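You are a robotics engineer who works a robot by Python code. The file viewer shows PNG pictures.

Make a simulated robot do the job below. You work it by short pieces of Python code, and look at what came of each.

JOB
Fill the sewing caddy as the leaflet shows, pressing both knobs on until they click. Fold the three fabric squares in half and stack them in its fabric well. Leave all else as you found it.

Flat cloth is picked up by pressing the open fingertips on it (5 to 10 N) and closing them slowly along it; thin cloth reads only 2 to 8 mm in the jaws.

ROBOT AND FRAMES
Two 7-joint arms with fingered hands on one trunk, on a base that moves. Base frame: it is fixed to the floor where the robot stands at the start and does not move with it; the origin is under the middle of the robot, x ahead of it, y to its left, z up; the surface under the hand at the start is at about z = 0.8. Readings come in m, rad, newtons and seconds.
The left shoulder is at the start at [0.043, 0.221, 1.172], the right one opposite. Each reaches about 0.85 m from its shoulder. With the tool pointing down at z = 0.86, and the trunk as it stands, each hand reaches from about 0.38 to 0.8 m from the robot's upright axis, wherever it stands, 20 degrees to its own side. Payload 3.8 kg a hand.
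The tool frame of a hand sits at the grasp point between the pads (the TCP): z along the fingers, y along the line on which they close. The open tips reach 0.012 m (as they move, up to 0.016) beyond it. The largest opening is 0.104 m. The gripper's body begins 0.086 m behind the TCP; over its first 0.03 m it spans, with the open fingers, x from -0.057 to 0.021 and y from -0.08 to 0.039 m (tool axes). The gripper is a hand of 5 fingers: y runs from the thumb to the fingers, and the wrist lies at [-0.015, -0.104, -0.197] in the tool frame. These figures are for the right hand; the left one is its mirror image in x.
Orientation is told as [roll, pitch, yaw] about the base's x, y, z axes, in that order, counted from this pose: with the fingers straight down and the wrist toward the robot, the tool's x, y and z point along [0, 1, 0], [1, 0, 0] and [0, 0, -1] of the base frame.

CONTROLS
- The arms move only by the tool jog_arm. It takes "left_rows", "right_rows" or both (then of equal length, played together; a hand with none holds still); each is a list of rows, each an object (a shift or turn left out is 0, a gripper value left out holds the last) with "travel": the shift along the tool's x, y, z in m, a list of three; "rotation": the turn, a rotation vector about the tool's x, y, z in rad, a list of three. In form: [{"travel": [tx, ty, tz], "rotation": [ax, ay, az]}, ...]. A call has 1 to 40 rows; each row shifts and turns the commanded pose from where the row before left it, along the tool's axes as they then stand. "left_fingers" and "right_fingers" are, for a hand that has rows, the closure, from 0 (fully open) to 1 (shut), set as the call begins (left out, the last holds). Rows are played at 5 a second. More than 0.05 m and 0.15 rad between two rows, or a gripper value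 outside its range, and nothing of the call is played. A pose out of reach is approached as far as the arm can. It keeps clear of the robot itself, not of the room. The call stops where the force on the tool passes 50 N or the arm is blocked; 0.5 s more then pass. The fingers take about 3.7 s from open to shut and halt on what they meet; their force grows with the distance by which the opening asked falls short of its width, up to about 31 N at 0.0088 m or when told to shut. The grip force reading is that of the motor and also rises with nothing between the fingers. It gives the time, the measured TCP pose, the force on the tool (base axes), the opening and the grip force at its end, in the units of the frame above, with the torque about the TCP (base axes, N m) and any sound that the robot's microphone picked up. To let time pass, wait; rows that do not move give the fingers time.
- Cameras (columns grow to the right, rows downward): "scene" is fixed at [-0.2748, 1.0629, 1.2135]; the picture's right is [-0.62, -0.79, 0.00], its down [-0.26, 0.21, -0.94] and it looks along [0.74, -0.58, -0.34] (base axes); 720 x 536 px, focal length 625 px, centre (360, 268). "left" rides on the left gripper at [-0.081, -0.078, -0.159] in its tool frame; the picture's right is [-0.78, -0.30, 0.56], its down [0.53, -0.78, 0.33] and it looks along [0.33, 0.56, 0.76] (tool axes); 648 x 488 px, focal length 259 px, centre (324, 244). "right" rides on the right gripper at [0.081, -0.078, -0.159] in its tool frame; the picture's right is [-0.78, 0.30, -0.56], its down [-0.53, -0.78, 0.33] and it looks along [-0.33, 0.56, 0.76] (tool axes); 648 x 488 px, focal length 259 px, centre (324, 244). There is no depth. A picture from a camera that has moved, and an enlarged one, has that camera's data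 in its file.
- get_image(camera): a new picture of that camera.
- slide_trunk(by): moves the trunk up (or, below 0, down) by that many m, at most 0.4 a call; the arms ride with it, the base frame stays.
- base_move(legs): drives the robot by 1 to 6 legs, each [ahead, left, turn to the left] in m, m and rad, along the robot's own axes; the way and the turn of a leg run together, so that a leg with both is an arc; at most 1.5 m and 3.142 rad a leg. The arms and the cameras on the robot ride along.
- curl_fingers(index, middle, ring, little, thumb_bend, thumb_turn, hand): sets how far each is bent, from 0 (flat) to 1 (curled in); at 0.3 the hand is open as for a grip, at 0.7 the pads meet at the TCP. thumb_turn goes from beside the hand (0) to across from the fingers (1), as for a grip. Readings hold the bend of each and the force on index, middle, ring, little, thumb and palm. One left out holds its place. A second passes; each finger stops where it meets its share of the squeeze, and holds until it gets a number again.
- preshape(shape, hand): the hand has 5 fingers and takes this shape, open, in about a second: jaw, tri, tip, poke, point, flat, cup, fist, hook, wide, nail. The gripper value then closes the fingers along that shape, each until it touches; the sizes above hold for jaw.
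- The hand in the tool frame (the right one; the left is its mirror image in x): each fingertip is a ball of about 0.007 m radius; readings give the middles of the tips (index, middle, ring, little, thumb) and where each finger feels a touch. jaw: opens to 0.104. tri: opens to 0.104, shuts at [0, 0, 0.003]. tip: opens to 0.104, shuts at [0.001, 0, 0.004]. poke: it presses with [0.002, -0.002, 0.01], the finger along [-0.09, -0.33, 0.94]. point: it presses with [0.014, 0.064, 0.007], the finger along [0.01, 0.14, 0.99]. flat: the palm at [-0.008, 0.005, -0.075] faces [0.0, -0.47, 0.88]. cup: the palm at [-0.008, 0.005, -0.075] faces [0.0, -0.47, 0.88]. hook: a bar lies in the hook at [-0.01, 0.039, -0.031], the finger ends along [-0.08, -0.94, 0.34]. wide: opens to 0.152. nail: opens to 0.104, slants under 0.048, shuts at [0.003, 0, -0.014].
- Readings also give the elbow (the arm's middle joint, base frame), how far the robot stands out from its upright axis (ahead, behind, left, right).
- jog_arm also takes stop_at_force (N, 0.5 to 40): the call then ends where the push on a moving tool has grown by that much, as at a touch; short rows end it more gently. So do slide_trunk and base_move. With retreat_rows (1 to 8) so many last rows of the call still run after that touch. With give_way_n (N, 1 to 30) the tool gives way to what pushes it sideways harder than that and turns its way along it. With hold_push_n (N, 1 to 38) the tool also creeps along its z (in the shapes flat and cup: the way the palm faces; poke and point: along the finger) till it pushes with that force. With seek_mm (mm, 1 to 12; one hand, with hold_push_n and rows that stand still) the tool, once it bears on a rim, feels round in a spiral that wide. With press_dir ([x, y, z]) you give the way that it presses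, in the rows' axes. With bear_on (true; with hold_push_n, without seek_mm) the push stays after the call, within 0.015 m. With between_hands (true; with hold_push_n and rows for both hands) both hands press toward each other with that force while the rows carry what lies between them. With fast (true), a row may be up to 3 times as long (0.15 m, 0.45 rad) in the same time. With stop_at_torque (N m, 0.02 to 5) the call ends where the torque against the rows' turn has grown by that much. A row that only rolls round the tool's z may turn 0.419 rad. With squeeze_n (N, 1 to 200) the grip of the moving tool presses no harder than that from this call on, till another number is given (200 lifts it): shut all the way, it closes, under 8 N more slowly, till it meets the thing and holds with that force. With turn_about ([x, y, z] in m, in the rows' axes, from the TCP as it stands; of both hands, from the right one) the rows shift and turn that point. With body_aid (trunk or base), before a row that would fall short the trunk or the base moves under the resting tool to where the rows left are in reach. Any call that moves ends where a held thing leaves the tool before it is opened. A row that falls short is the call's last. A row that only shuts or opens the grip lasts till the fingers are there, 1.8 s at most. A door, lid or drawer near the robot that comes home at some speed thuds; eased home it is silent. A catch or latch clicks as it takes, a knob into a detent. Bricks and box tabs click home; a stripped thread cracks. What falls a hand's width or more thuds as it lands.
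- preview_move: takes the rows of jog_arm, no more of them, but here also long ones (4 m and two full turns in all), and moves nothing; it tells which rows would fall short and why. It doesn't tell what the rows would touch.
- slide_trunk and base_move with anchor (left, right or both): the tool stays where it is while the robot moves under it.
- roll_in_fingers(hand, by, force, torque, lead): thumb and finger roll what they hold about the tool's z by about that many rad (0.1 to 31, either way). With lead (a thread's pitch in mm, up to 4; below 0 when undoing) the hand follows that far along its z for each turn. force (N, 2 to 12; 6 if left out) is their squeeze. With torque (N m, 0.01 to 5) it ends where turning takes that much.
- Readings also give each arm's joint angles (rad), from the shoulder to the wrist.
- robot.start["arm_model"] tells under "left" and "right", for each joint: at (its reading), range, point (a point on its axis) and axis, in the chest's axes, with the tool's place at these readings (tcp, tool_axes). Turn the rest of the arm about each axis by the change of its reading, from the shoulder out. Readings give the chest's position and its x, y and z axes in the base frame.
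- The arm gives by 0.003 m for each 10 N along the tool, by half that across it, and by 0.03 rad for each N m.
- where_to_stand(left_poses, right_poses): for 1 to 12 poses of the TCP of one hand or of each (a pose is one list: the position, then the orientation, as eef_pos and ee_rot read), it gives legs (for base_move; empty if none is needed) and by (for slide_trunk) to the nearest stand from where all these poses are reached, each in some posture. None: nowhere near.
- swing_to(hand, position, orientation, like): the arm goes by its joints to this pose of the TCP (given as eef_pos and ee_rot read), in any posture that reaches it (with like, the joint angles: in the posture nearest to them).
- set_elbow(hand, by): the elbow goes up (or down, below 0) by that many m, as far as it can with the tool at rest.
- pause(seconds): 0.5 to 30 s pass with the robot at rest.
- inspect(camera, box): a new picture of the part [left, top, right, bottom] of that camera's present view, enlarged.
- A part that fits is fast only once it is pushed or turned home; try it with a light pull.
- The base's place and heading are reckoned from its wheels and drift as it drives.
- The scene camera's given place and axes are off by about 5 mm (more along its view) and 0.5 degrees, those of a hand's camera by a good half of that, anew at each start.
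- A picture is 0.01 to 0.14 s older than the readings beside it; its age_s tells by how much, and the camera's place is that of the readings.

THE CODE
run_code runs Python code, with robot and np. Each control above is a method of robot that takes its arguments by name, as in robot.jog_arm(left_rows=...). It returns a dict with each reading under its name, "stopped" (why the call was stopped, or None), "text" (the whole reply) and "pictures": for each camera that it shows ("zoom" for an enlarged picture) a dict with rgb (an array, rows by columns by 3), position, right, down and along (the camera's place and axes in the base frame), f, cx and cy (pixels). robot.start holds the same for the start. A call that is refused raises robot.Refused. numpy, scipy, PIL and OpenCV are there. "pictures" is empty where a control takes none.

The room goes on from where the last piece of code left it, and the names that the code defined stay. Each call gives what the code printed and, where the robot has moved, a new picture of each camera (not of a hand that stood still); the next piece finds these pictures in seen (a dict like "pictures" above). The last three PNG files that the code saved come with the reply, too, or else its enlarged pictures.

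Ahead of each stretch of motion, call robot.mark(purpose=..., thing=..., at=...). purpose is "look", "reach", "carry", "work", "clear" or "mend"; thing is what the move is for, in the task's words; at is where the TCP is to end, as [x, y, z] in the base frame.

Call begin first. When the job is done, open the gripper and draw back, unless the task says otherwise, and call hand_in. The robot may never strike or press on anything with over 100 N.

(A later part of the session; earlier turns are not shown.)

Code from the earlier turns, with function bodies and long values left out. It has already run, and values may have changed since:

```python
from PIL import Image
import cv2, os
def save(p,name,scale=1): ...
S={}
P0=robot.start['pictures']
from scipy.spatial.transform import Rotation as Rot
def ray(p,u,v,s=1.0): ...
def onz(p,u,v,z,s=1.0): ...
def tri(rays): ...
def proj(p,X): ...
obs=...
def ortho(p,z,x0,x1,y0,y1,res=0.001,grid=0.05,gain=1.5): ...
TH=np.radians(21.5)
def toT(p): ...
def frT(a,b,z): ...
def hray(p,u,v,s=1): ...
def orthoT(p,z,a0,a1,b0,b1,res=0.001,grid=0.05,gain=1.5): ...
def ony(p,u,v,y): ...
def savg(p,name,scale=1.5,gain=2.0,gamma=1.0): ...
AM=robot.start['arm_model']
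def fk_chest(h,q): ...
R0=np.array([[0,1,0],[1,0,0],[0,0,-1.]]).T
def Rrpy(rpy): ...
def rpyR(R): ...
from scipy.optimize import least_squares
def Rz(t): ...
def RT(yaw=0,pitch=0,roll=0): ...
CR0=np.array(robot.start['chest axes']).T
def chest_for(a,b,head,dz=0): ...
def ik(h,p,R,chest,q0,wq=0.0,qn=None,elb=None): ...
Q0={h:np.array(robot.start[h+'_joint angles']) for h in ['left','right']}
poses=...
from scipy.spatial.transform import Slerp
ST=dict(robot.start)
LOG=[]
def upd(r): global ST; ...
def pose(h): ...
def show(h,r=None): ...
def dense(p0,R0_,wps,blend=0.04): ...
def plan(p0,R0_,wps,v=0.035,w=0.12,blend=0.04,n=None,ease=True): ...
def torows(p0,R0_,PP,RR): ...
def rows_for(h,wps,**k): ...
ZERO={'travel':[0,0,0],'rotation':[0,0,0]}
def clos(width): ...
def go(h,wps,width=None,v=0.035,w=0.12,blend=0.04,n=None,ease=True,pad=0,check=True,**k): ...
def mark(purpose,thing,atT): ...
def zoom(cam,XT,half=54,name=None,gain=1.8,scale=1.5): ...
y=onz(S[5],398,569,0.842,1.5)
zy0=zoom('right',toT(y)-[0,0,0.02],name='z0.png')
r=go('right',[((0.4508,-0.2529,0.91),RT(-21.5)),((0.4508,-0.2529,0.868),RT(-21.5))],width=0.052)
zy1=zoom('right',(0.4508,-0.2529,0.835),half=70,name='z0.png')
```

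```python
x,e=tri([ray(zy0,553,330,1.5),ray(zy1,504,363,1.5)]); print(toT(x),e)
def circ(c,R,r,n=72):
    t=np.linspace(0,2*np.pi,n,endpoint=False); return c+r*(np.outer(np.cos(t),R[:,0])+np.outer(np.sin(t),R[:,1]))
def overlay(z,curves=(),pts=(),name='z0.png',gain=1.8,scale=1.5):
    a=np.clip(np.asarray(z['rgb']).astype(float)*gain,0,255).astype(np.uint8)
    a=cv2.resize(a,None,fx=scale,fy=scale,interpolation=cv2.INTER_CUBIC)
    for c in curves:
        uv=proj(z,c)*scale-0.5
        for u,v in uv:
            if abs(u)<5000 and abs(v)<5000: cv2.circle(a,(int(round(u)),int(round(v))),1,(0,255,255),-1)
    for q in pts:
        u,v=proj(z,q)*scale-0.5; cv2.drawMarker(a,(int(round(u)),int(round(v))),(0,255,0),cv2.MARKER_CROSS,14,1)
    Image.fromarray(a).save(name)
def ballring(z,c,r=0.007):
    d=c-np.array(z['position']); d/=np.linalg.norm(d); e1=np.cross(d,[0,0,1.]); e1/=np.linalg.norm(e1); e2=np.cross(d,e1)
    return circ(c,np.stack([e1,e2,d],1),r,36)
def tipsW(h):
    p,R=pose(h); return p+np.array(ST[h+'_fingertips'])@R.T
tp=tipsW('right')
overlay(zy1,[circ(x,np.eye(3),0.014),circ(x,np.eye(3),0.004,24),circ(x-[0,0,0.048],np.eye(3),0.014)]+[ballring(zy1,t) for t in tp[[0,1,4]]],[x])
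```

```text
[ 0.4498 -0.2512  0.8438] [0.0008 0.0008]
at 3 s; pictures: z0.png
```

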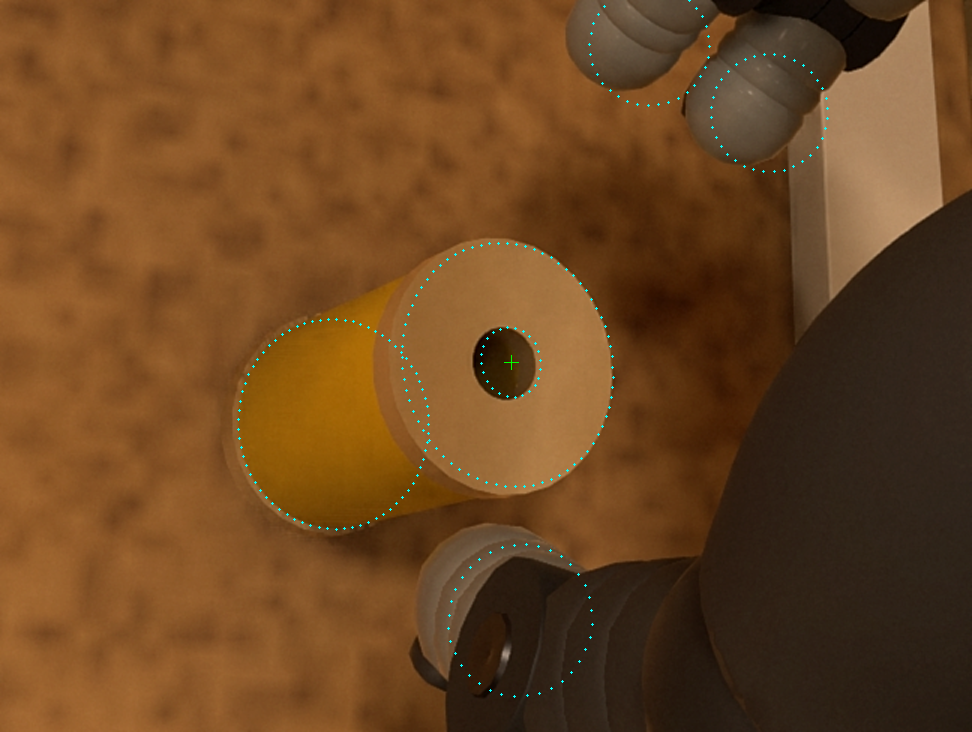

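```python
CAL={'right':np.array([0.003,0.0017,0,0,0,0.]),'left':np.zeros(6),'scene':np.zeros(6)}
def cal(z,cam=None,c=None):
    c=CAL[cam or z['cam']] if c is None else c
    M=np.stack([z['right'],z['down'],z['along']],1); 
    u_,s_,vt=np.linalg.svd(M); M=u_@vt
    q=dict(z); q['position']=np.array(z['position'])+M@c[:3]; M=M@Rot.from_rotvec(c[3:]).as_matrix()
    q['right'],q['down'],q['along']=M.T; return q
x,e=tri([ray(cal(zy0),553,330,1.5),ray(cal(zy1),504,363,1.5)]); print(toT(x),e)
x=onz(cal(zy1),504,363,0.845,1.5); xt=toT(x); print(xt)
# free pictures of the caddy from here for later calibration
V1=[robot.inspect(camera='right',box=b)['pictures']['zoom'] for b in ([100,0,300,150],[0,40,200,260])]
tgt=x-pose('right')[1][:,1]*0.0008; tgt=toT(tgt); tgt[2]=0.832
r=go('right',[(tgt,RT(-21.5))],v=0.02)
r=upd(robot.jog_arm(right_rows=[ZERO]*2,right_fingers=1.0,squeeze_n=10)); show('right'); print(ST['right_fingertips'])
zy2=zoom('right',tgt,half=70,name='z0.png')
```

```text
[ 0.4482 -0.2541  0.8448] [0.0009 0.0009]
[ 0.4479 -0.253   0.845 ]
right t 3.8 T [ 0.4475 -0.2529  0.833 ] rpy [ -0.2   0.  -21.5] w 0.0517 grip 0.1 F [ 0.1  0.4 -0.2] ff [0.0, 0.0, 0.0, 0.0, 0.1, 0.0] elbow [ 0.052 -0.318  0.91 ] q [ 0.47  0.25 -0.59  1.9   0.03 -1.52  0.63] stopped: None
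right t 5.9 T [ 0.4477 -0.2529  0.8325] rpy [ -0.2   0.  -21.5] w 0.0224 grip 7.4 F [-0.4  0.1  0.1] ff [2.9, 2.6, 0.0, 0.0, 5.3, 0.1] elbow [ 0.052 -0.318  0.91 ] q [ 0.47  0.25 -0.59  1.9   0.03 -1.51  0.63] stopped: None
[[0.0088, 0.016, 0.0036], [-0.0091, 0.0161, 0.0034], [-0.0251, -0.0066, -0.0577], [-0.0357, -0.0077, -0.0657], [-0.0002, -0.0205, 0.0028]]
at 6 s; pictures: scene, right, z0.png
```

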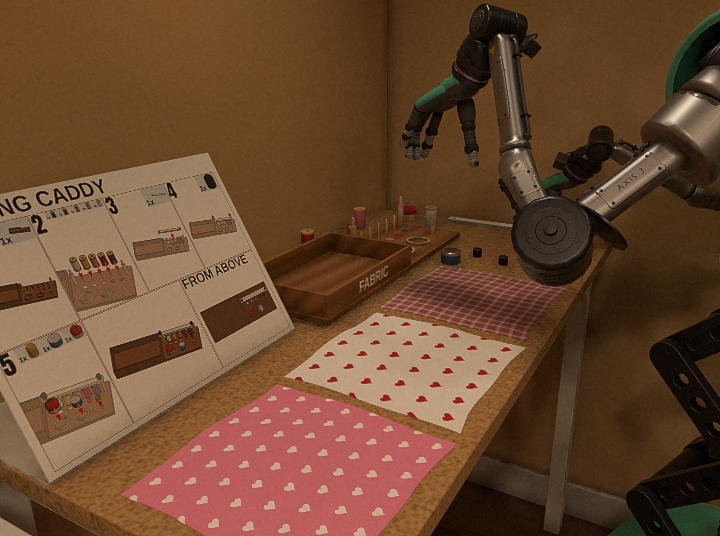

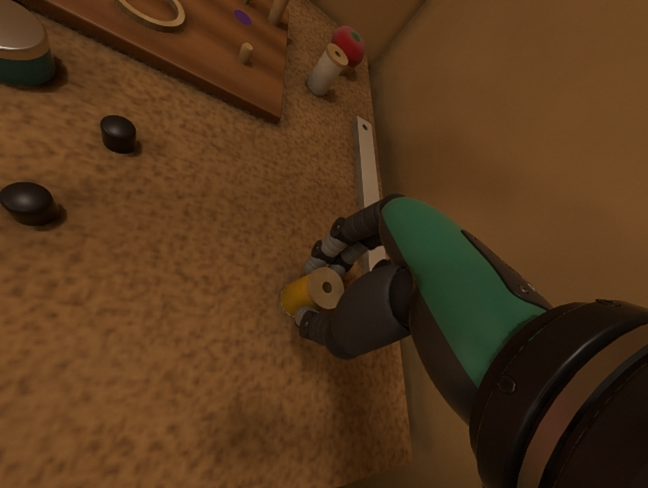

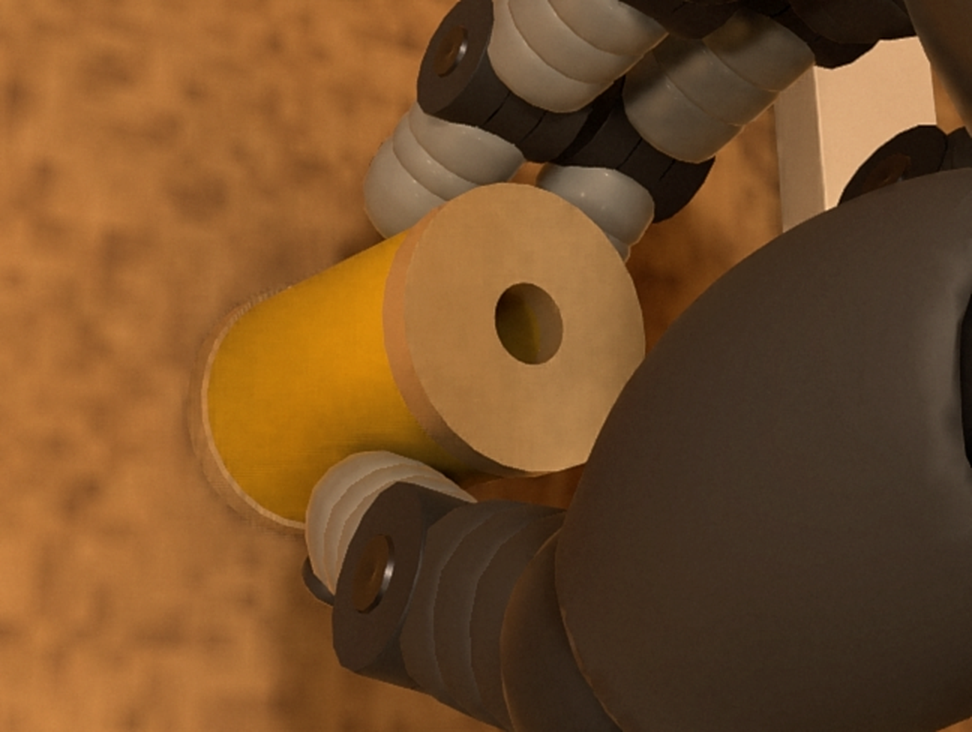

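```python
mark('carry','yellow spool',(0.778,-0.054,0.845))
t=toT(np.array([0.545,-0.06,0.93]))
r=go('right',[((0.4477,-0.2529,0.89),RT(-21.5)),(t,RT(-21.5))])
r=upd(robot.base_move(legs=[[0.148,0.03,float(TH)]])); print(r['text']); show('right'); show('left')
```

```text
right t 7.3 T [ 0.4842 -0.2556  0.9301] rpy [  0.5   0.2 -21.6] w 0.0224 grip 9.1 F [ 0.1 -0.1 -0.5] ff [4.2, 3.7, 0.1, 0.1, 7.4, 0.0] elbow [ 0.121 -0.335  0.955] q [ 0.75  0.22 -0.6   1.83  0.18 -1.7   0.64] stopped: None
clock: 9.2
left_eef_pos: [0.4392, 0.5076, 1.0482]
left_ee_rot: [0.002, -0.007, 0.368]
left_ft_force: [-0.2, -0.2, 0.3]
left_wrist_torque: [0.03, 0.0, 0.0]
left_width: 0.1037
left_finger_force: 0.0
left_shape: jaw
left_bend: [0.3, 0.3, 0.3, 0.3, 0.3, 0.97]
left_finger forces: [0.0, 0.0, 0.1, 0.0, 0.0, 0.0]
left_fingertips: [[-0.0057, 0.0583, 0.0024], [0.0105, 0.0598, 0.0043], [0.0287, 0.0595, 0.0002], [0.0433, 0.0575, -0.0188], [0.0, -0.059, 0.0017]]
left_joint angles: [0.525, 0.742, 0.141, 2.244, 0.81, -1.911, 0.368]
left_elbow: [0.1291, 0.5049, 0.989]
right_eef_pos: [0.6657, 0.1956, 0.9306]
right_ee_rot: [0.01, 0.0, 0.368]
right_ft_force: [0.1, 0.4, -0.2]
right_wrist_torque: [-0.04, 0.0, -0.02]
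right_width: 0.0224
right_finger_force: 8.4
right_shape: tri
right_bend: [0.63, 0.64, 1.0, 1.0, 0.59, 1.0]
right_finger forces: [4.2, 3.7, 0.0, 0.0, 7.4, 0.0]
right_fingertips: [[0.0088, 0.016, 0.0036], [-0.0091, 0.0161, 0.0034], [-0.0247, -0.0054, -0.0648], [-0.037, -0.0056, -0.0713], [-0.0001, -0.0207, 0.0025]]
right_touch: [[0.0059, 0.0115, 0.0035], [-0.0062, 0.0113, 0.0028], -, -, [0.0008, -0.0153, 0.0032]]
right_joint angles: [0.752, 0.216, -0.599, 1.836, 0.182, -1.7, 0.642]
right_elbow: [0.453, -0.1091, 0.9539]
trunk travel left (down, up): [-0.248, 0.208]
robot x, y, heading: [0.1377, 0.0559, 0.37]
stands out: [0.6, 0.36, 0.5, 0.34]
chest position: [0.1395, 0.0561, 1.1764]
chest axes: [[0.9264, 0.3591, -0.1133], [-0.3614, 0.9324, 0.0005], [0.1059, 0.0405, 0.9936]]
right t 9.2 T [ 0.6911 -0.062   0.9306] rpy [ 0.6  0.  -0.4] w 0.0224 grip 8.4 F [ 0.2  0.3 -0.2] ff [4.2, 3.7, 0.0, 0.0, 7.4, 0.0] elbow [ 0.381 -0.268  0.954] q [ 0.75  0.22 -0.6   1.84  0.18 -1.7   0.64] stopped: None
left t 9.2 T [0.5947 0.3113 1.0482] rpy [ 0.1 -0.4 -0.4] w 0.1037 grip 0.0 F [-0.3 -0.1  0.3] ff [0.0, 0.0, 0.1, 0.0, 0.0, 0.0] elbow [0.305 0.422 0.989] q [ 0.52  0.74  0.14  2.24  0.81 -1.91  0.37] stopped: None
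at 9 s; pictures: scene, right, left
```

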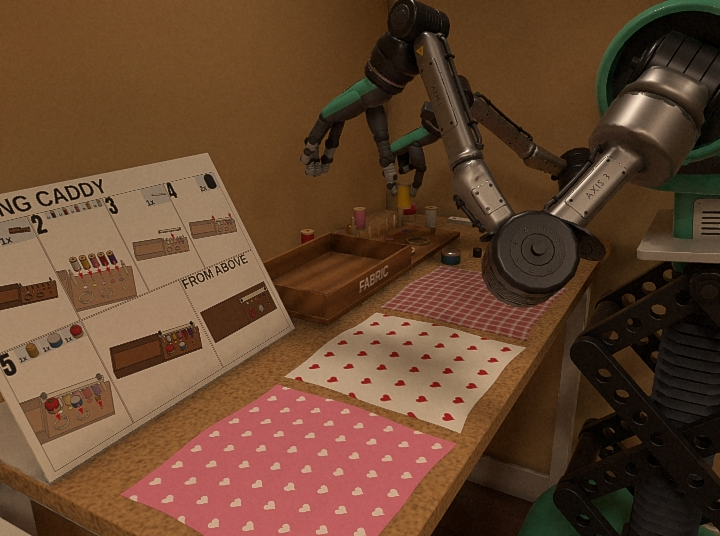

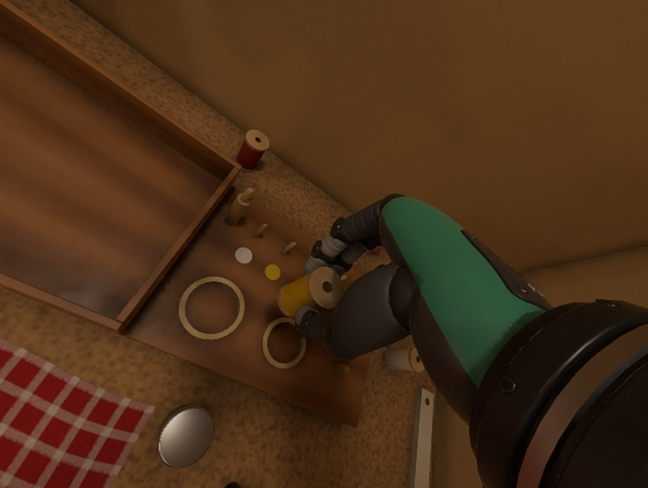

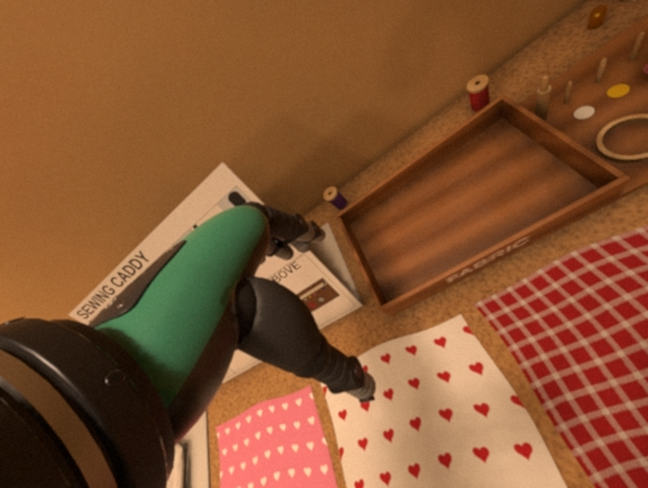

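```python
def insp(cam,box,name=None,gain=1.8,scale=1.5):
    z=robot.inspect(camera=cam,box=[int(b) for b in box])['pictures']['zoom']; z['cam']=cam; z['tool']={h:pose(h) for h in('left','right')}
    if name: savg(z,name,scale=scale,gain=gain)
    return z
V2=insp('right',[160,160,400,380],'z0.png')
V2s=insp('scene',[325,170,445,260],'z1.png')
V2l=insp('left',[270,140,400,250],'z2.png',gain=1.3)
V2l2=insp('left',[450,0,648,180])
V2r2=insp('right',[200,110,310,230])
```

```text
at 9 s; pictures: z0.png, z1.png, z2.png
```

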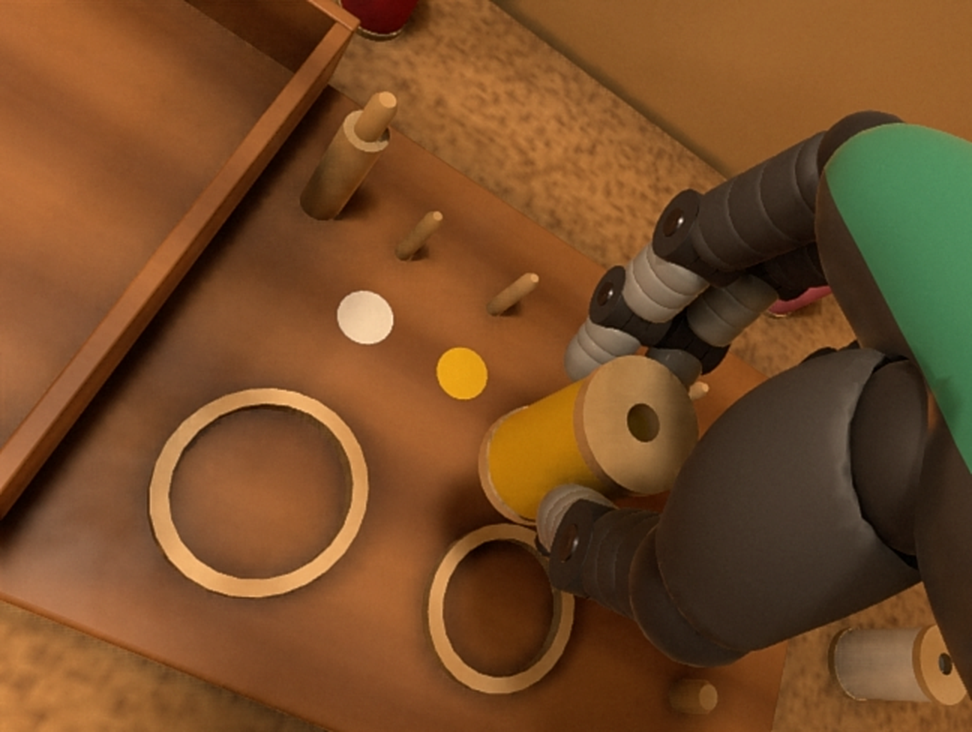

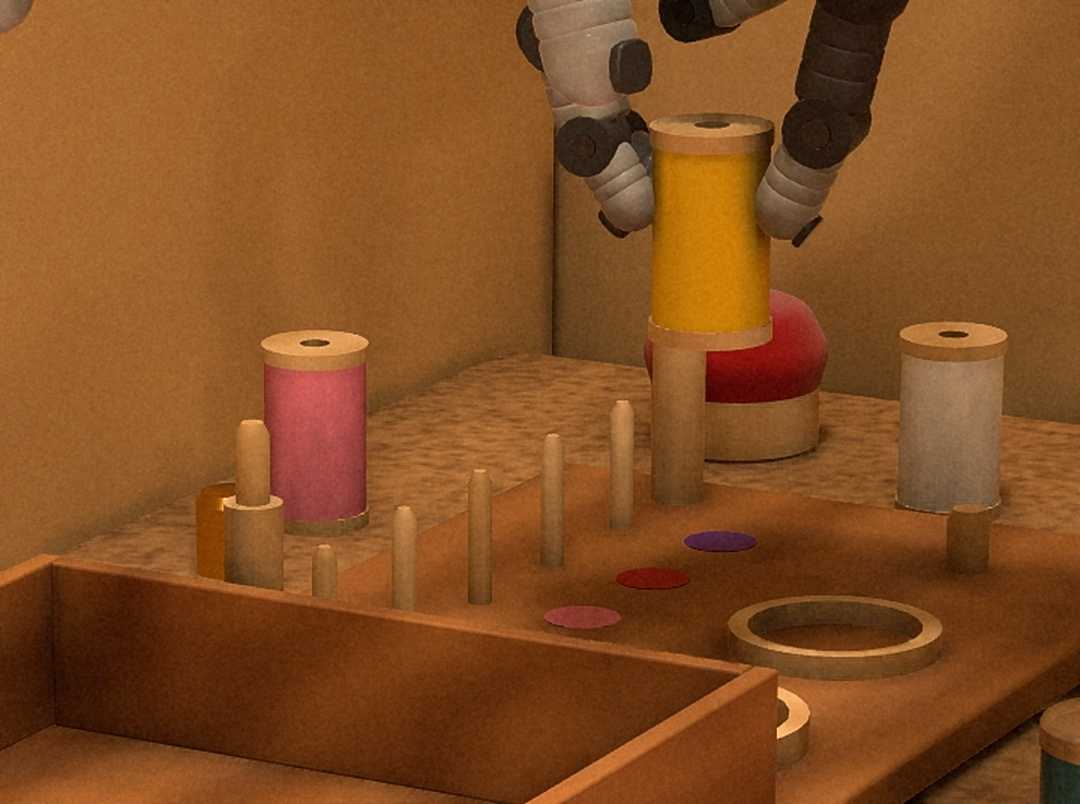

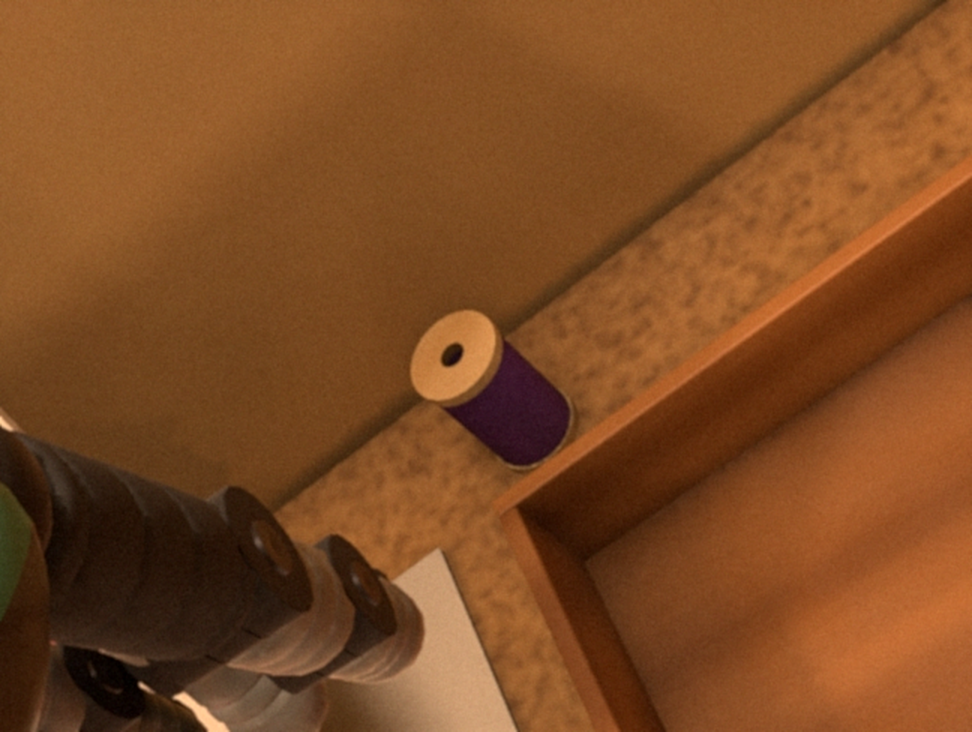

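```python
from scipy.ndimage import gaussian_filter, map_coordinates
def Tcam(z):
    q=cal(z); q=dict(q)
    for k in ['position','right','down','along']: q[k]=toT(q[k])
    return q
def pert(q,c):
    M=np.stack([q['right'],q['down'],q['along']],1); o=dict(q); o['position']=q['position']+M@c[:3]
    M=M@Rot.from_rotvec(c[3:]).as_matrix(); o['right'],o['down'],o['along']=M.T; return o
def prep(z):
    if 'sm' not in z: z['sm']=gaussian_filter(np.sqrt(np.asarray(z['rgb']).astype(float))*16,(1.0,1.0,0))
    return z['sm']
def edges(z,uv,nrm,k):
    sm=prep(z); H,Wd=sm.shape[:2]; s=np.arange(-k-1,k+1.01,0.5)
    X=uv[:,None,:]+nrm[:,None,:]*s[None,:,None]-0.5
    prof=np.stack([map_coordinates(sm[...,c],[X[...,1],X[...,0]],order=1,mode='nearest') for c in range(3)],-1)
    g=np.linalg.norm(prof[:,2:]-prof[:,:-2],axis=-1); ss=s[1:-1]
    gw=g*np.exp(-0.5*(ss/(1.2*k))**2); i=np.clip(gw.argmax(1),1,len(ss)-2); ar=np.arange(len(uv))
    a,b,c=g[ar,i-1],g[ar,i],g[ar,i+1]; den=a-2*b+c; off=np.where(den<-1e-6,0.5*(a-c)/np.minimum(den,-1e-6),0).clip(-1,1)
    d=ss[i]+off*0.5
    ok=(uv[:,0]>3)&(uv[:,0]<Wd-3)&(uv[:,1]>3)&(uv[:,1]<H-3)&(b>2.5)
    return uv+nrm*d[:,None],ok
def circT(c,r,n=40,R=np.eye(3),t0=0,t1=2*np.pi):
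    t=np.linspace(t0,t1,n,endpoint=False); c=np.asarray(c,float)
    P=c+r*(np.outer(np.cos(t),R[:,0])+np.outer(np.sin(t),R[:,1])); T=-np.outer(np.sin(t),R[:,0])+np.outer(np.cos(t),R[:,1]); return P,T
def sil(cam,c0,c1,r,n=10):
    c0=np.asarray(c0,float);c1=np.asarray(c1,float); ax=(c1-c0)/np.linalg.norm(c1-c0)
    d=cam['position']-c0; d=d-ax*(d@ax); D=np.linalg.norm(d); d/=D; e=np.cross(ax,d); ca=r/D; sa=np.sqrt(1-ca*ca)
    t=np.linspace(0,1,n)[:,None]; L=c0+(c1-c0)*t
    return np.r_[L+r*(ca*d+sa*e),L+r*(ca*d-sa*e)],np.tile(ax,(2*n,1))
def cat(L): return np.concatenate([l[0] for l in L]),np.concatenate([l[1] for l in L])
def efit(model,x0,sig,ks=(10,6,4,3),extra=None,fs=0.7,verbose=True):
    """model(x)-> list of (z,cam,P,T)"""
    x=np.array(x0,float); x0=x.copy(); sig=np.array(sig,float)
    for k in ks:
        M=[]
        for z,cam,P,T in model(x):
            uv=proj(cam,P); t=proj(cam,P+1e-4*T)-uv; t/=np.linalg.norm(t,axis=1)[:,None]+1e-12; n=np.stack([t[:,1],-t[:,0]],1)
            m,ok=edges(z,uv,n,k); M.append((m,n,ok))
        def res(y):
            xx=x0+y*sig
            r=np.concatenate([(((proj(cam,P)-m)*n).sum(1))[ok] for (z,cam,P,T),(m,n,ok) in zip(model(xx),M)])
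            f=max(fs,k/5); rr=np.sign(r)*f*np.sqrt(np.log1p((r/f)**2))
            out=[rr,y]
            if extra: out.append(extra(xx))
            res.r=r
            return np.concatenate(out)
        s=least_squares(res,(x-x0)/sig,max_nfev=12); x=x0+s.x*sig
    res(s.x)
    if verbose: print('edge fit: n',len(res.r),'median',np.median(np.abs(res.r)).round(2),'inliers',(np.abs(res.r)<1).mean().round(2))
    return x
def draw(z,cam,P,name,gain=1.8,scale=1.5):
    a=np.clip(np.asarray(z['rgb']).astype(float)*gain,0,255).astype(np.uint8); a=cv2.resize(a,None,fx=scale,fy=scale,interpolation=cv2.INTER_CUBIC)
    for u,v in proj(cam,P)*scale-0.5:
        if abs(u)<5000 and abs(v)<5000: cv2.circle(a,(int(round(u)),int(round(v))),1,(0,255,255),-1)
    Image.fromarray(a).save(name)
for i,c in [(0,'scene'),(1,'scene'),(2,'right'),(3,'left'),(4,'left'),(5,'right')]: S[i]['cam']=c
for z in V1: z['cam']='right'
# point-based start for the caddy model
K0=dict(dp=0.030,hp=0.034,post=0.113,hpost=0.072,rLa=-0.070,rLb=0.082,hL=0.009,rSa=-0.069,rSb=-0.005,hS=0.007,tha=-0.068,thb=-0.087,hth=0.015)
CO=np.array([0.749,-0.094,0.807])
def kpts(K):
    D={}
    for i,n in enumerate(['wh','yel','pink','red','purple']):
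        b=0.08-0.04*i; D['dot_'+n]=CO+[0,b,0]; D['pin_'+n.replace('purple','pur')]=CO+[K['dp'],b,K['hp']]
    D['postL_top']=CO+[K['dp'],K['post'],K['hpost']];D['postR_top']=CO+[K['dp'],-K['post'],K['hpost']]
    D['ringL']=CO+[K['rLa'],K['rLb'],K['hL']];D['ringS']=CO+[K['rSa'],K['rSb'],K['hS']];D['thpeg']=CO+[K['tha'],K['thb'],K['hth']]
    return D
O=[]
vid={0:0,1:0,2:1,3:2}
for k,v in obs.items():
    if k in kpts(K0):
        for i,u,w_ in v: O.append((vid[i],S[i],k,u,w_))
for k,u,w_ in [('dot_wh',365,317),('dot_yel',462,373),('ringL',259,492),('ringS',501,609),('pin_wh',437,216),('pin_yel',533,279),('postL_top',387,100),('thpeg',708,696)]: O.append((3,V2,k,u,w_))
for k,u,w_ in [('dot_pink',582,617),('dot_red',653,578),('dot_purple',720,541),('pin_wh',324,546),('pin_yel',404,507),('pin_pink',480,470),('pin_red',553,435),('pin_pur',623,402),('postL_top',252,422),('ringS',835,626),('thpeg',970,509)]: O.append((0,V2s,k,u,w_))
keys=list(K0); TC={id(z):Tcam(z) for _,z,*_ in O}
def f(x):
    K=dict(zip(keys,x[:len(keys)])); D=kpts(K); C=x[len(keys):].reshape(-1,6)
    r=[(proj(pert(TC[id(z)],C[v]),D[k])*1.5-[u,w_])/1.0 for v,z,k,u,w_ in O]
    return np.concatenate([np.concatenate(r),(C/[0.006,0.006,0.006,0.01,0.01,0.01]).ravel()])
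s=least_squares(f,np.r_[list(K0.values()),np.zeros(24)],x_scale=0.001)
K=dict(zip(keys,s.x[:len(keys)])); CV=s.x[len(keys):].reshape(-1,6)
print({k:round(v,4) for k,v in K.items()}); print(CV); print(np.abs(s.fun[:-24]).max(),s.fun[:-24].std())
```

```text
{'dp': np.float64(0.0292), 'hp': np.float64(0.0345), 'post': np.float64(0.1134), 'hpost': np.float64(0.0733), 'rLa': np.float64(-0.0694), 'rLb': np.float64(0.0822), 'hL': np.float64(0.0095), 'rSa': np.float64(-0.0681), 'rSb': np.float64(-0.0052), 'hS': np.float64(0.0061), 'tha': np.float64(-0.0675), 'thb': np.float64(-0.0882), 'hth': np.float64(0.0156)}
[[-0.0095  0.0111 -0.022   0.0079  0.0054  0.0103]
 [ 0.0022  0.0016 -0.0054 -0.0004 -0.0011 -0.0017]
 [-0.0045  0.0024  0.004   0.0031  0.0098 -0.0002]
 [-0.0002 -0.0072  0.0011 -0.0004 -0.0006 -0.0014]]
2.0967988181848796 0.6591148762921639
at 9 s; pictures: none, as the robot has not moved
```

```python
K.update(rdot=0.009,rLo=0.0315,rLi=0.0265,rSo=0.0275,rSi=0.0225,rpin=0.003,rpost=0.0065,rtop=0.004,hsh=0.056,sp=0.04)
NAMES=['wh','yel','pink','red','pur']
def pinxy(K,i): return CO+[K['dp'],K['sp']*(2-i),0]
def caddy(cam,K,use):
    L=[]
    for i,n in enumerate(NAMES):
        if 'd'+n in use: L.append(circT(CO+[0,K['sp']*(2-i),0],K['rdot'],28))
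        if 'p'+n in use: b=pinxy(K,i); L.append(sil(cam,b+[0,0,0.004],b+[0,0,K['hp']-0.006],K['rpin'],8))
    for n,s_ in (('L',1),('R',-1)):
        b=CO+[K['dp'],s_*K['post'],0]
        if 'post'+n in use: L.append(sil(cam,b+[0,0,0.008],b+[0,0,K['hsh']-0.004],K['rpost'],10))
        if 'top'+n in use:
            L.append(sil(cam,b+[0,0,K['hsh']+0.005],b+[0,0,K['hpost']-0.004],K['rtop'],5)); L.append(circT(b+[0,0,K['hsh']],K['rpost'],20))
    for n in 'LS':
        if 'ring'+n in use:
            c=CO+[K['r'+n+'a'],K['r'+n+'b'],K['h'+n]]; L+= [circT(c,K['r'+n+'o'],48),circT(c,K['r'+n+'i'],48)]
    return cat(L)
ALLD=['d'+n for n in NAMES]; ALLP=['p'+n for n in NAMES]
views=[(V2s,0,['dpink','dred','dpur','pyel','ppink','pred','ppur','topL','ringS']),(S[2],1,ALLD+ALLP+['ringL','ringS','postR','topR']),(S[3],2,ALLD+ALLP+['ringL','ringS','postR']),(V2,3,['dwh','dyel','pwh','pyel','postL','topL','ringL','ringS'])]
keys=[k for k in K if k not in('sp','tha','thb','hth','hp','hpost')]; TC={id(z):Tcam(z) for z,_,_ in views}
def model(x):
    KK=dict(K); KK.update(zip(keys,x[:len(keys)])); C=x[len(keys):].reshape(-1,6); out=[]
    for z,v,use in views:
        cam=pert(TC[id(z)],C[v]); out.append((z,cam,*caddy(cam,KK,use)))
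    return out
x=efit(model,np.r_[[K[k] for k in keys],CV.ravel()],np.r_[[0.001]*len(keys),np.tile([0.003]*3+[0.004]*3,4)],ks=(5,4,3,2))
K.update(zip(keys,x[:len(keys)])); CV=x[len(keys):].reshape(-1,6)
print({k:round(float(v),4) for k,v in K.items()}); print(CV)
m=model(x)
for j,i in enumerate([0,1,3]): draw(m[i][0],m[i][1],m[i][2],f'z{j}.png')
```

```text
edge fit: n 1482 median 0.22 inliers 0.93
{'dp': 0.0298, 'hp': 0.0345, 'post': 0.1138, 'hpost': 0.0733, 'rLa': -0.0678, 'rLb': 0.0811, 'hL': 0.0082, 'rSa': -0.0676, 'rSb': -0.006, 'hS': 0.006, 'tha': -0.0675, 'thb': -0.0882, 'hth': 0.0156, 'rdot': 0.0098, 'rLo': 0.0307, 'rLi': 0.0257, 'rSo': 0.0267, 'rSi': 0.0217, 'rpin': 0.0029, 'rpost': 0.0072, 'rtop': 0.0041, 'hsh': 0.054, 'sp': 0.04}
[[-0.01    0.0093 -0.0277  0.0065  0.0056  0.0076]
 [ 0.0017  0.0003 -0.0047 -0.0008 -0.0012 -0.0033]
 [-0.0031  0.0023  0.0038  0.0028  0.0091 -0.0029]
 [ 0.001  -0.007   0.0001  0.0009 -0.0046 -0.001 ]]
at 9 s; pictures: z0.png, z1.png, z2.png
```

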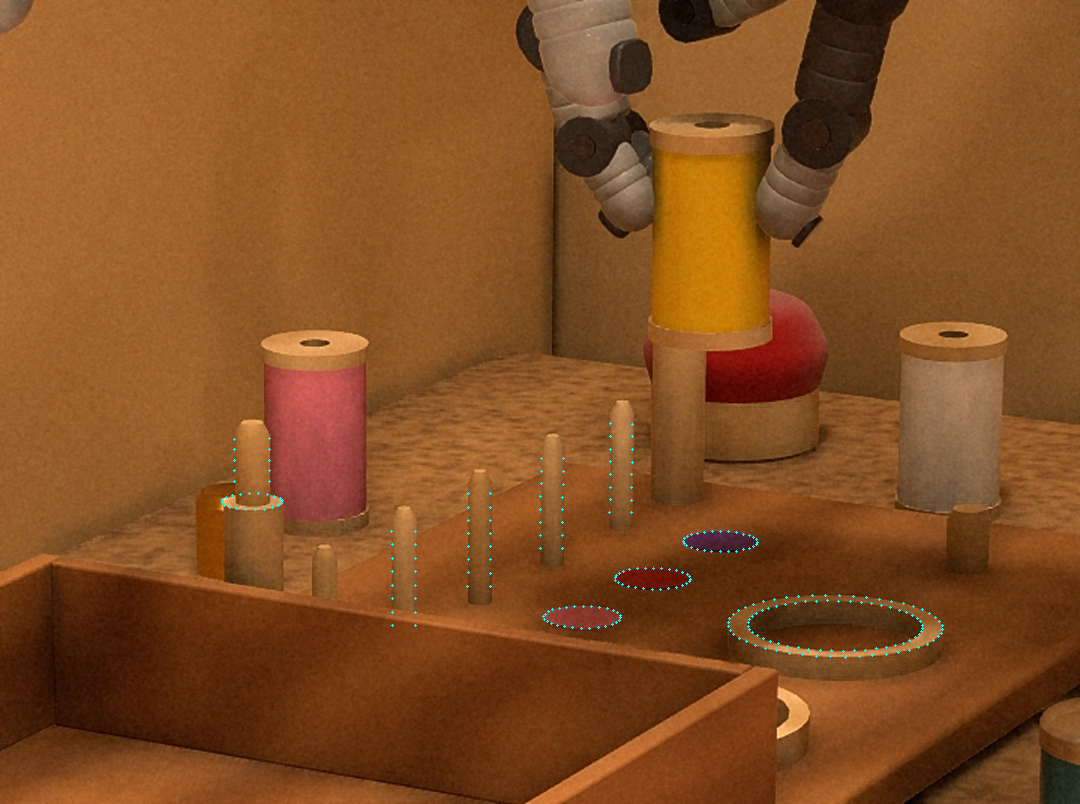

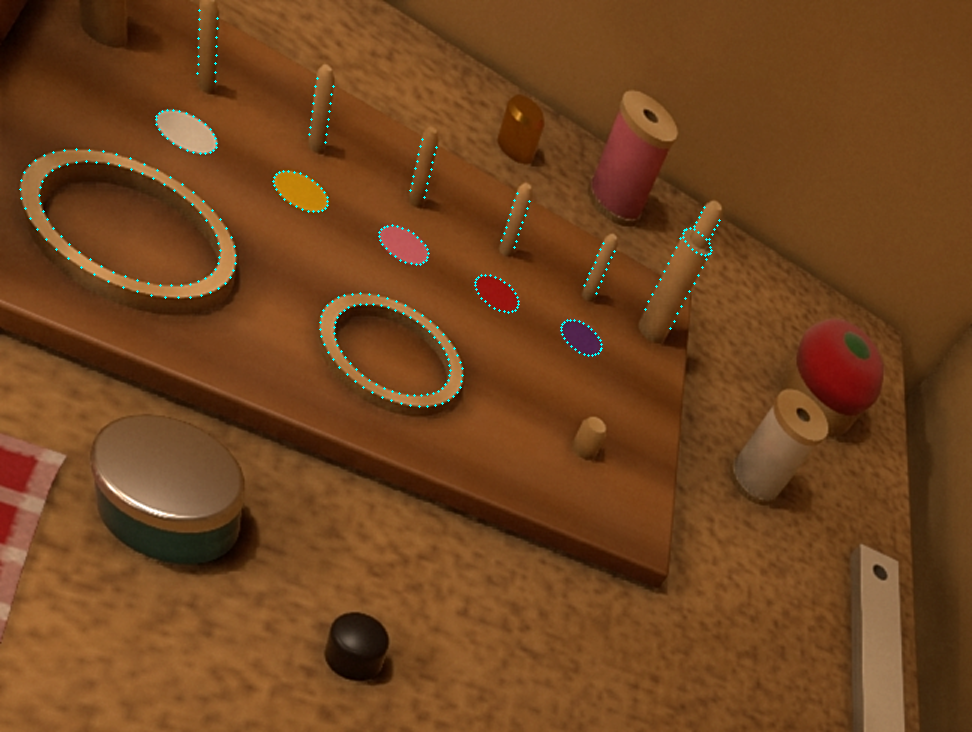

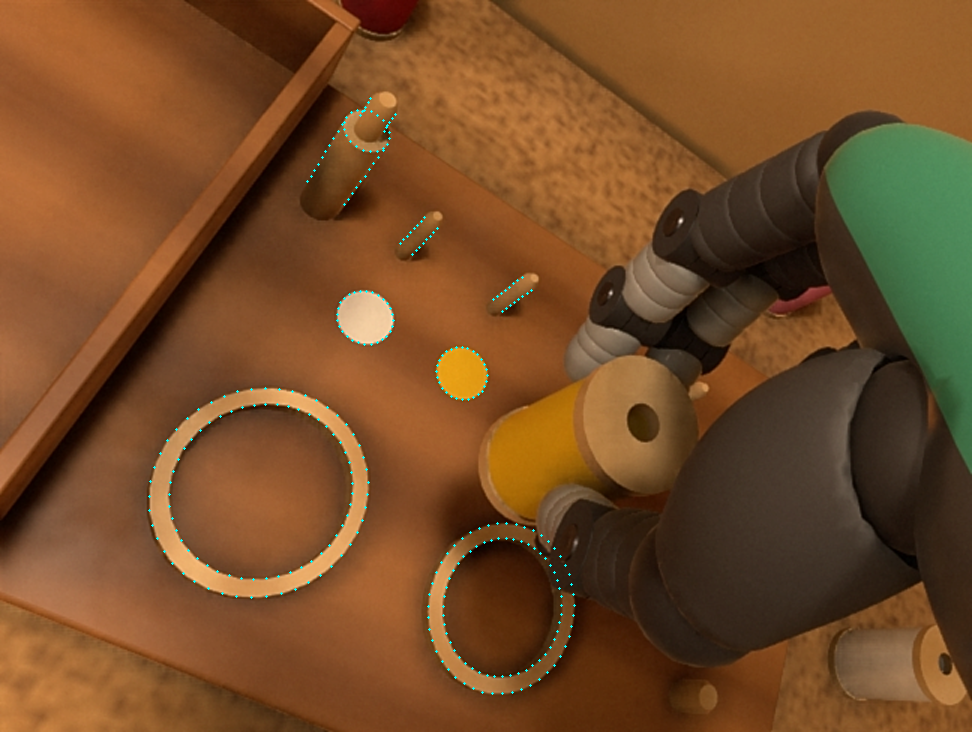

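```python
CSC=CV[0].copy()
def scam(z): return pert(Tcam(z),CSC)
SP=dict(R=0.0145,Rb=0.0138,rh=0.0042,H=0.05,ft=0.004)
def axisR(tx,ty): return Rot.from_rotvec([-ty,tx,0]).as_matrix()   # axis leans by tx toward +a, ty toward +b
def spool(cam,bot,tx,ty,P=None,n=48):
    P=P or SP; R=axisR(tx,ty); ax=R[:,2]; bot=np.asarray(bot,float); top=bot+ax*P['H']
    d=R.T@(cam['position']-bot); t=np.arctan2(d[1],d[0])
    return cat([circT(top,P['R'],n,R),circT(top,P['rh'],n//2,R),circT(top-ax*P['ft'],P['R'],n//3,R,t-1.2,t+1.3),circT(bot,P['R'],n//2,R,t-1.4,t+1.5),sil(cam,bot+ax*0.008,top-ax*0.008,P['Rb'],10)])
c2=pert(Tcam(V2),CV[3]); cs=scam(V2s); c0=pert(Tcam(S[2]),CV[1])
top,e=tri([ray(c2,642,422,1.5),ray(cs,712,124,1.5)]); print(top,e)
tw,e=tri([ray(c0,803,413,1.5),ray(cs,953,334,1.5)]); print(tw,e)
tp_,e=tri([ray(c0,650,115,1.5),ray(cs,314,343,1.5)]); print(tp_,e)
sk=list(SP)
def model(x):
    P=dict(zip(sk,x[:5])); out=[]
    for z,cam in((V2,c2),(V2s,cs)): out.append((z,cam,*spool(cam,x[5:8],x[8],x[9],P)))
    for z,cam in((S[2],c0),(V2s,cs)):
        out.append((z,cam,*spool(cam,x[10:13],0,0,P))); out.append((z,cam,*spool(cam,x[13:16],0,0,P)))
    return out
x=efit(model,np.r_[list(SP.values()),top-[0,0,0.05],0,0,tw-[0,0,0.05],tp_-[0,0,0.05]],[0.001]*5+[0.002]*3+[0.03]*2+[0.002]*6,ks=(6,4,3,2))
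print(x); SP=dict(zip(sk,x[:5])); m=model(x)
draw(V2,c2,m[0][2],'z0.png'); draw(V2s,cs,np.r_[m[1][2],m[3+1][2],m[5][2]],'z1.png')
```

```text
[ 0.6979 -0.0591  0.945 ] [0.0002 0.0002]
[ 0.7285 -0.2767  0.8442] [0.0003 0.0003]
[ 0.879  -0.1836  0.8438] [0.0001 0.0001]
edge fit: n 764 median 0.22 inliers 0.9
[ 0.0149  0.0141  0.004   0.0512  0.0042  0.6974 -0.0593  0.8935  0.0096 -0.0041  0.7284 -0.2773  0.7924  0.8789 -0.1841  0.7924]
at 9 s; pictures: z0.png, z1.png
```

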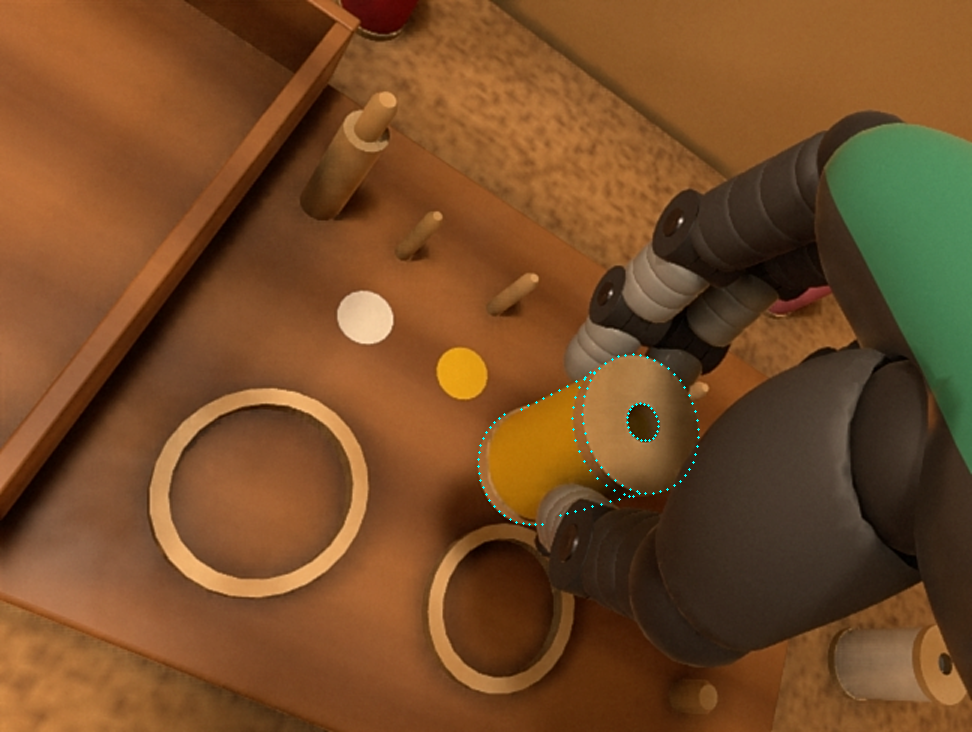

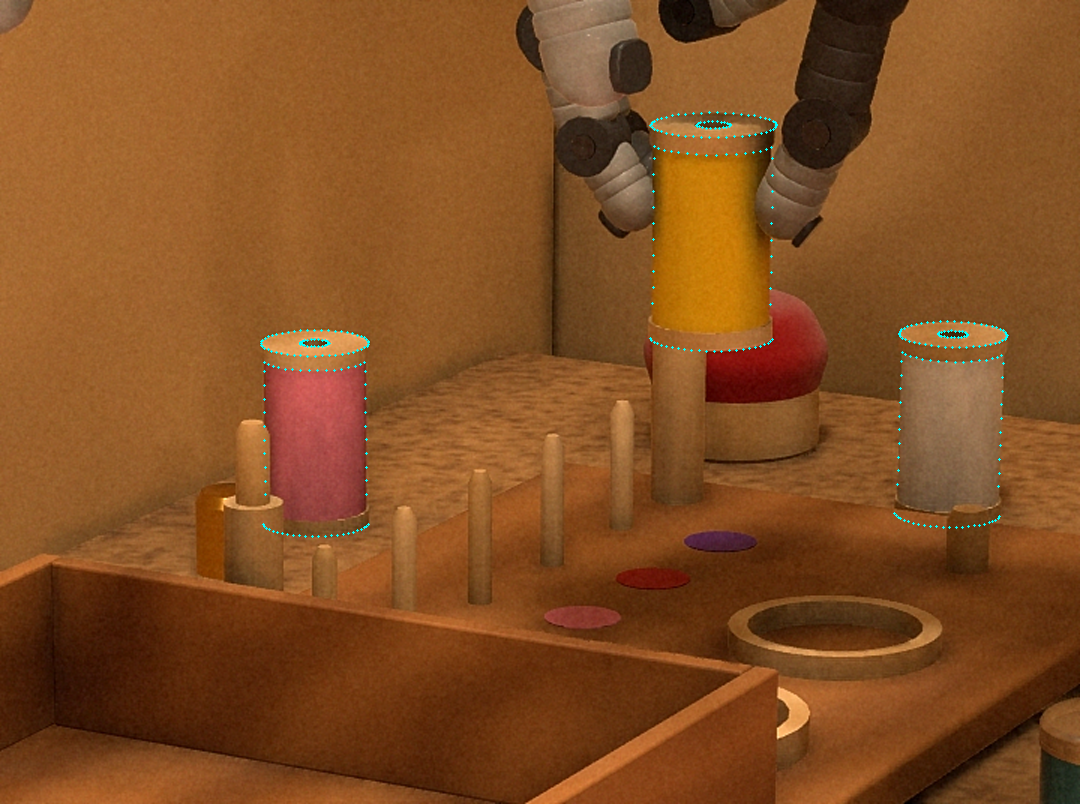

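```python
def M_of(c): return np.stack([c['right'],c['down'],c['along']],1)
def corr_of(told,true):
    return np.r_[true['position']-told['position'],Rot.from_matrix(M_of(true)@M_of(told).T).as_rotvec()]
def apply_corr(told,c):
    o=dict(told); o['position']=told['position']+c[:3]; M=Rot.from_rotvec(c[3:]).as_matrix()@M_of(told); o['right'],o['down'],o['along']=M.T; return o
COR={'right':corr_of(Tcam(V2),c2),'left':np.zeros(6)}
def hcam(z): return apply_corr(Tcam(z),COR[z['cam']])
HELD={}
def set_held(h,cam,bot,tx,ty): M=M_of(cam); HELD[h]=(M.T@(np.asarray(bot)-cam['position']),M.T@axisR(tx,ty)[:,2])
def get_held(h,cam):
    M=M_of(cam); b=cam['position']+M@HELD[h][0]; ax=M@HELD[h][1]; return b,np.arctan2(ax[0],ax[2]),np.arctan2(ax[1],ax[2])
set_held('right',c2,x[5:8],x[8],x[9])
def measure(h,use,box,obj=spool,sbox=None,ks=(10,6,4,3,2),extra_curves=None,sigo=0.002,sigt=0.03,use_scene=True):
    z=insp(h,box); c0=hcam(z); b,tx,ty=get_held(h,c0)
    if sbox is None:
        u,v=proj(scam({**P0['scene'],'cam':'scene'}),b+[0,0,0.01]); sbox=[u-60,v-45,u+60,v+45]
    zs=insp('scene',sbox); cs=scam(zs)
    def cur(cam):
        L=[caddy(cam,K,use)]+(extra_curves(cam) if extra_curves else []); return cat(L)
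    xc=efit(lambda x:[(z,pert(c0,x),*cur(pert(c0,x)))],np.zeros(6),[0.003]*3+[0.003]*3,ks=ks)
    c1=pert(c0,xc); b,tx,ty=get_held(h,c1)
    def model(x):
        cam=pert(c1,x[:6]); out=[(z,cam,*cur(cam)),(z,cam,*obj(cam,x[6:9],x[9],x[10]))]
        if use_scene: out.append((zs,cs,*obj(cs,x[6:9],x[9],x[10])))
        return out
    x=efit(model,np.r_[np.zeros(6),b,tx,ty],[0.001]*3+[0.002]*3+[sigo]*3+[sigt]*2,ks=ks)
    cam=pert(c1,x[:6]); COR[h]=corr_of(Tcam(z),cam); set_held(h,cam,x[6:9],x[9],x[10])
    m=model(x); draw(z,cam,np.r_[m[0][2],m[1][2]],'z0.png',gain=1.8 if h=='right' else 1.3); draw(zs,cs,obj(cs,x[6:9],x[9],x[10])[0],'z1.png')
    print('held bottom',x[6:9],'tilt deg',np.degrees(x[9:11]).round(1),'cor',COR[h])
    return x[6:9],x[9],x[10]
def tcpT(h): return toT(pose(h)[0])
bot=x[5:8].copy()
d=pinxy(K,1)+[0,0,0.043]-bot; t=tcpT('right')+d; print(t)
r=go('right',[(t+[0,0,0.03],RT(0)),(t,RT(0))],v=0.03)
bot,tx,ty=measure('right',['dwh','dyel','dpink','pwh','postL','topL','ringL'],[150,215,390,440])
print('off',pinxy(K,1)-bot)
```

```text
[ 0.7724 -0.0566  0.8871]
right t 10.8 T [ 0.7734 -0.0559  0.8867] rpy [ 0.1  0.  -0.2] w 0.022 grip 10.0 F [-0.3  0.1 -0.1] ff [4.1, 3.7, 0.0, 0.0, 8.2, 0.0] elbow [ 0.416 -0.261  0.99 ] q [ 0.93  0.2  -0.72  1.42  0.27 -1.42  0.66] stopped: None
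edge fit: n 208 median 0.15 inliers 0.97
edge fit: n 457 median 0.22 inliers 0.9
held bottom [ 0.7816 -0.0544  0.8499] tilt deg [ 0.7 -0.2] cor [0.0075 0.0017 0.0039 0.0073 0.0017 0.0007]
off [-0.0028  0.0004 -0.0429]
at 11 s; pictures: scene, right, z0.png, z1.png
```

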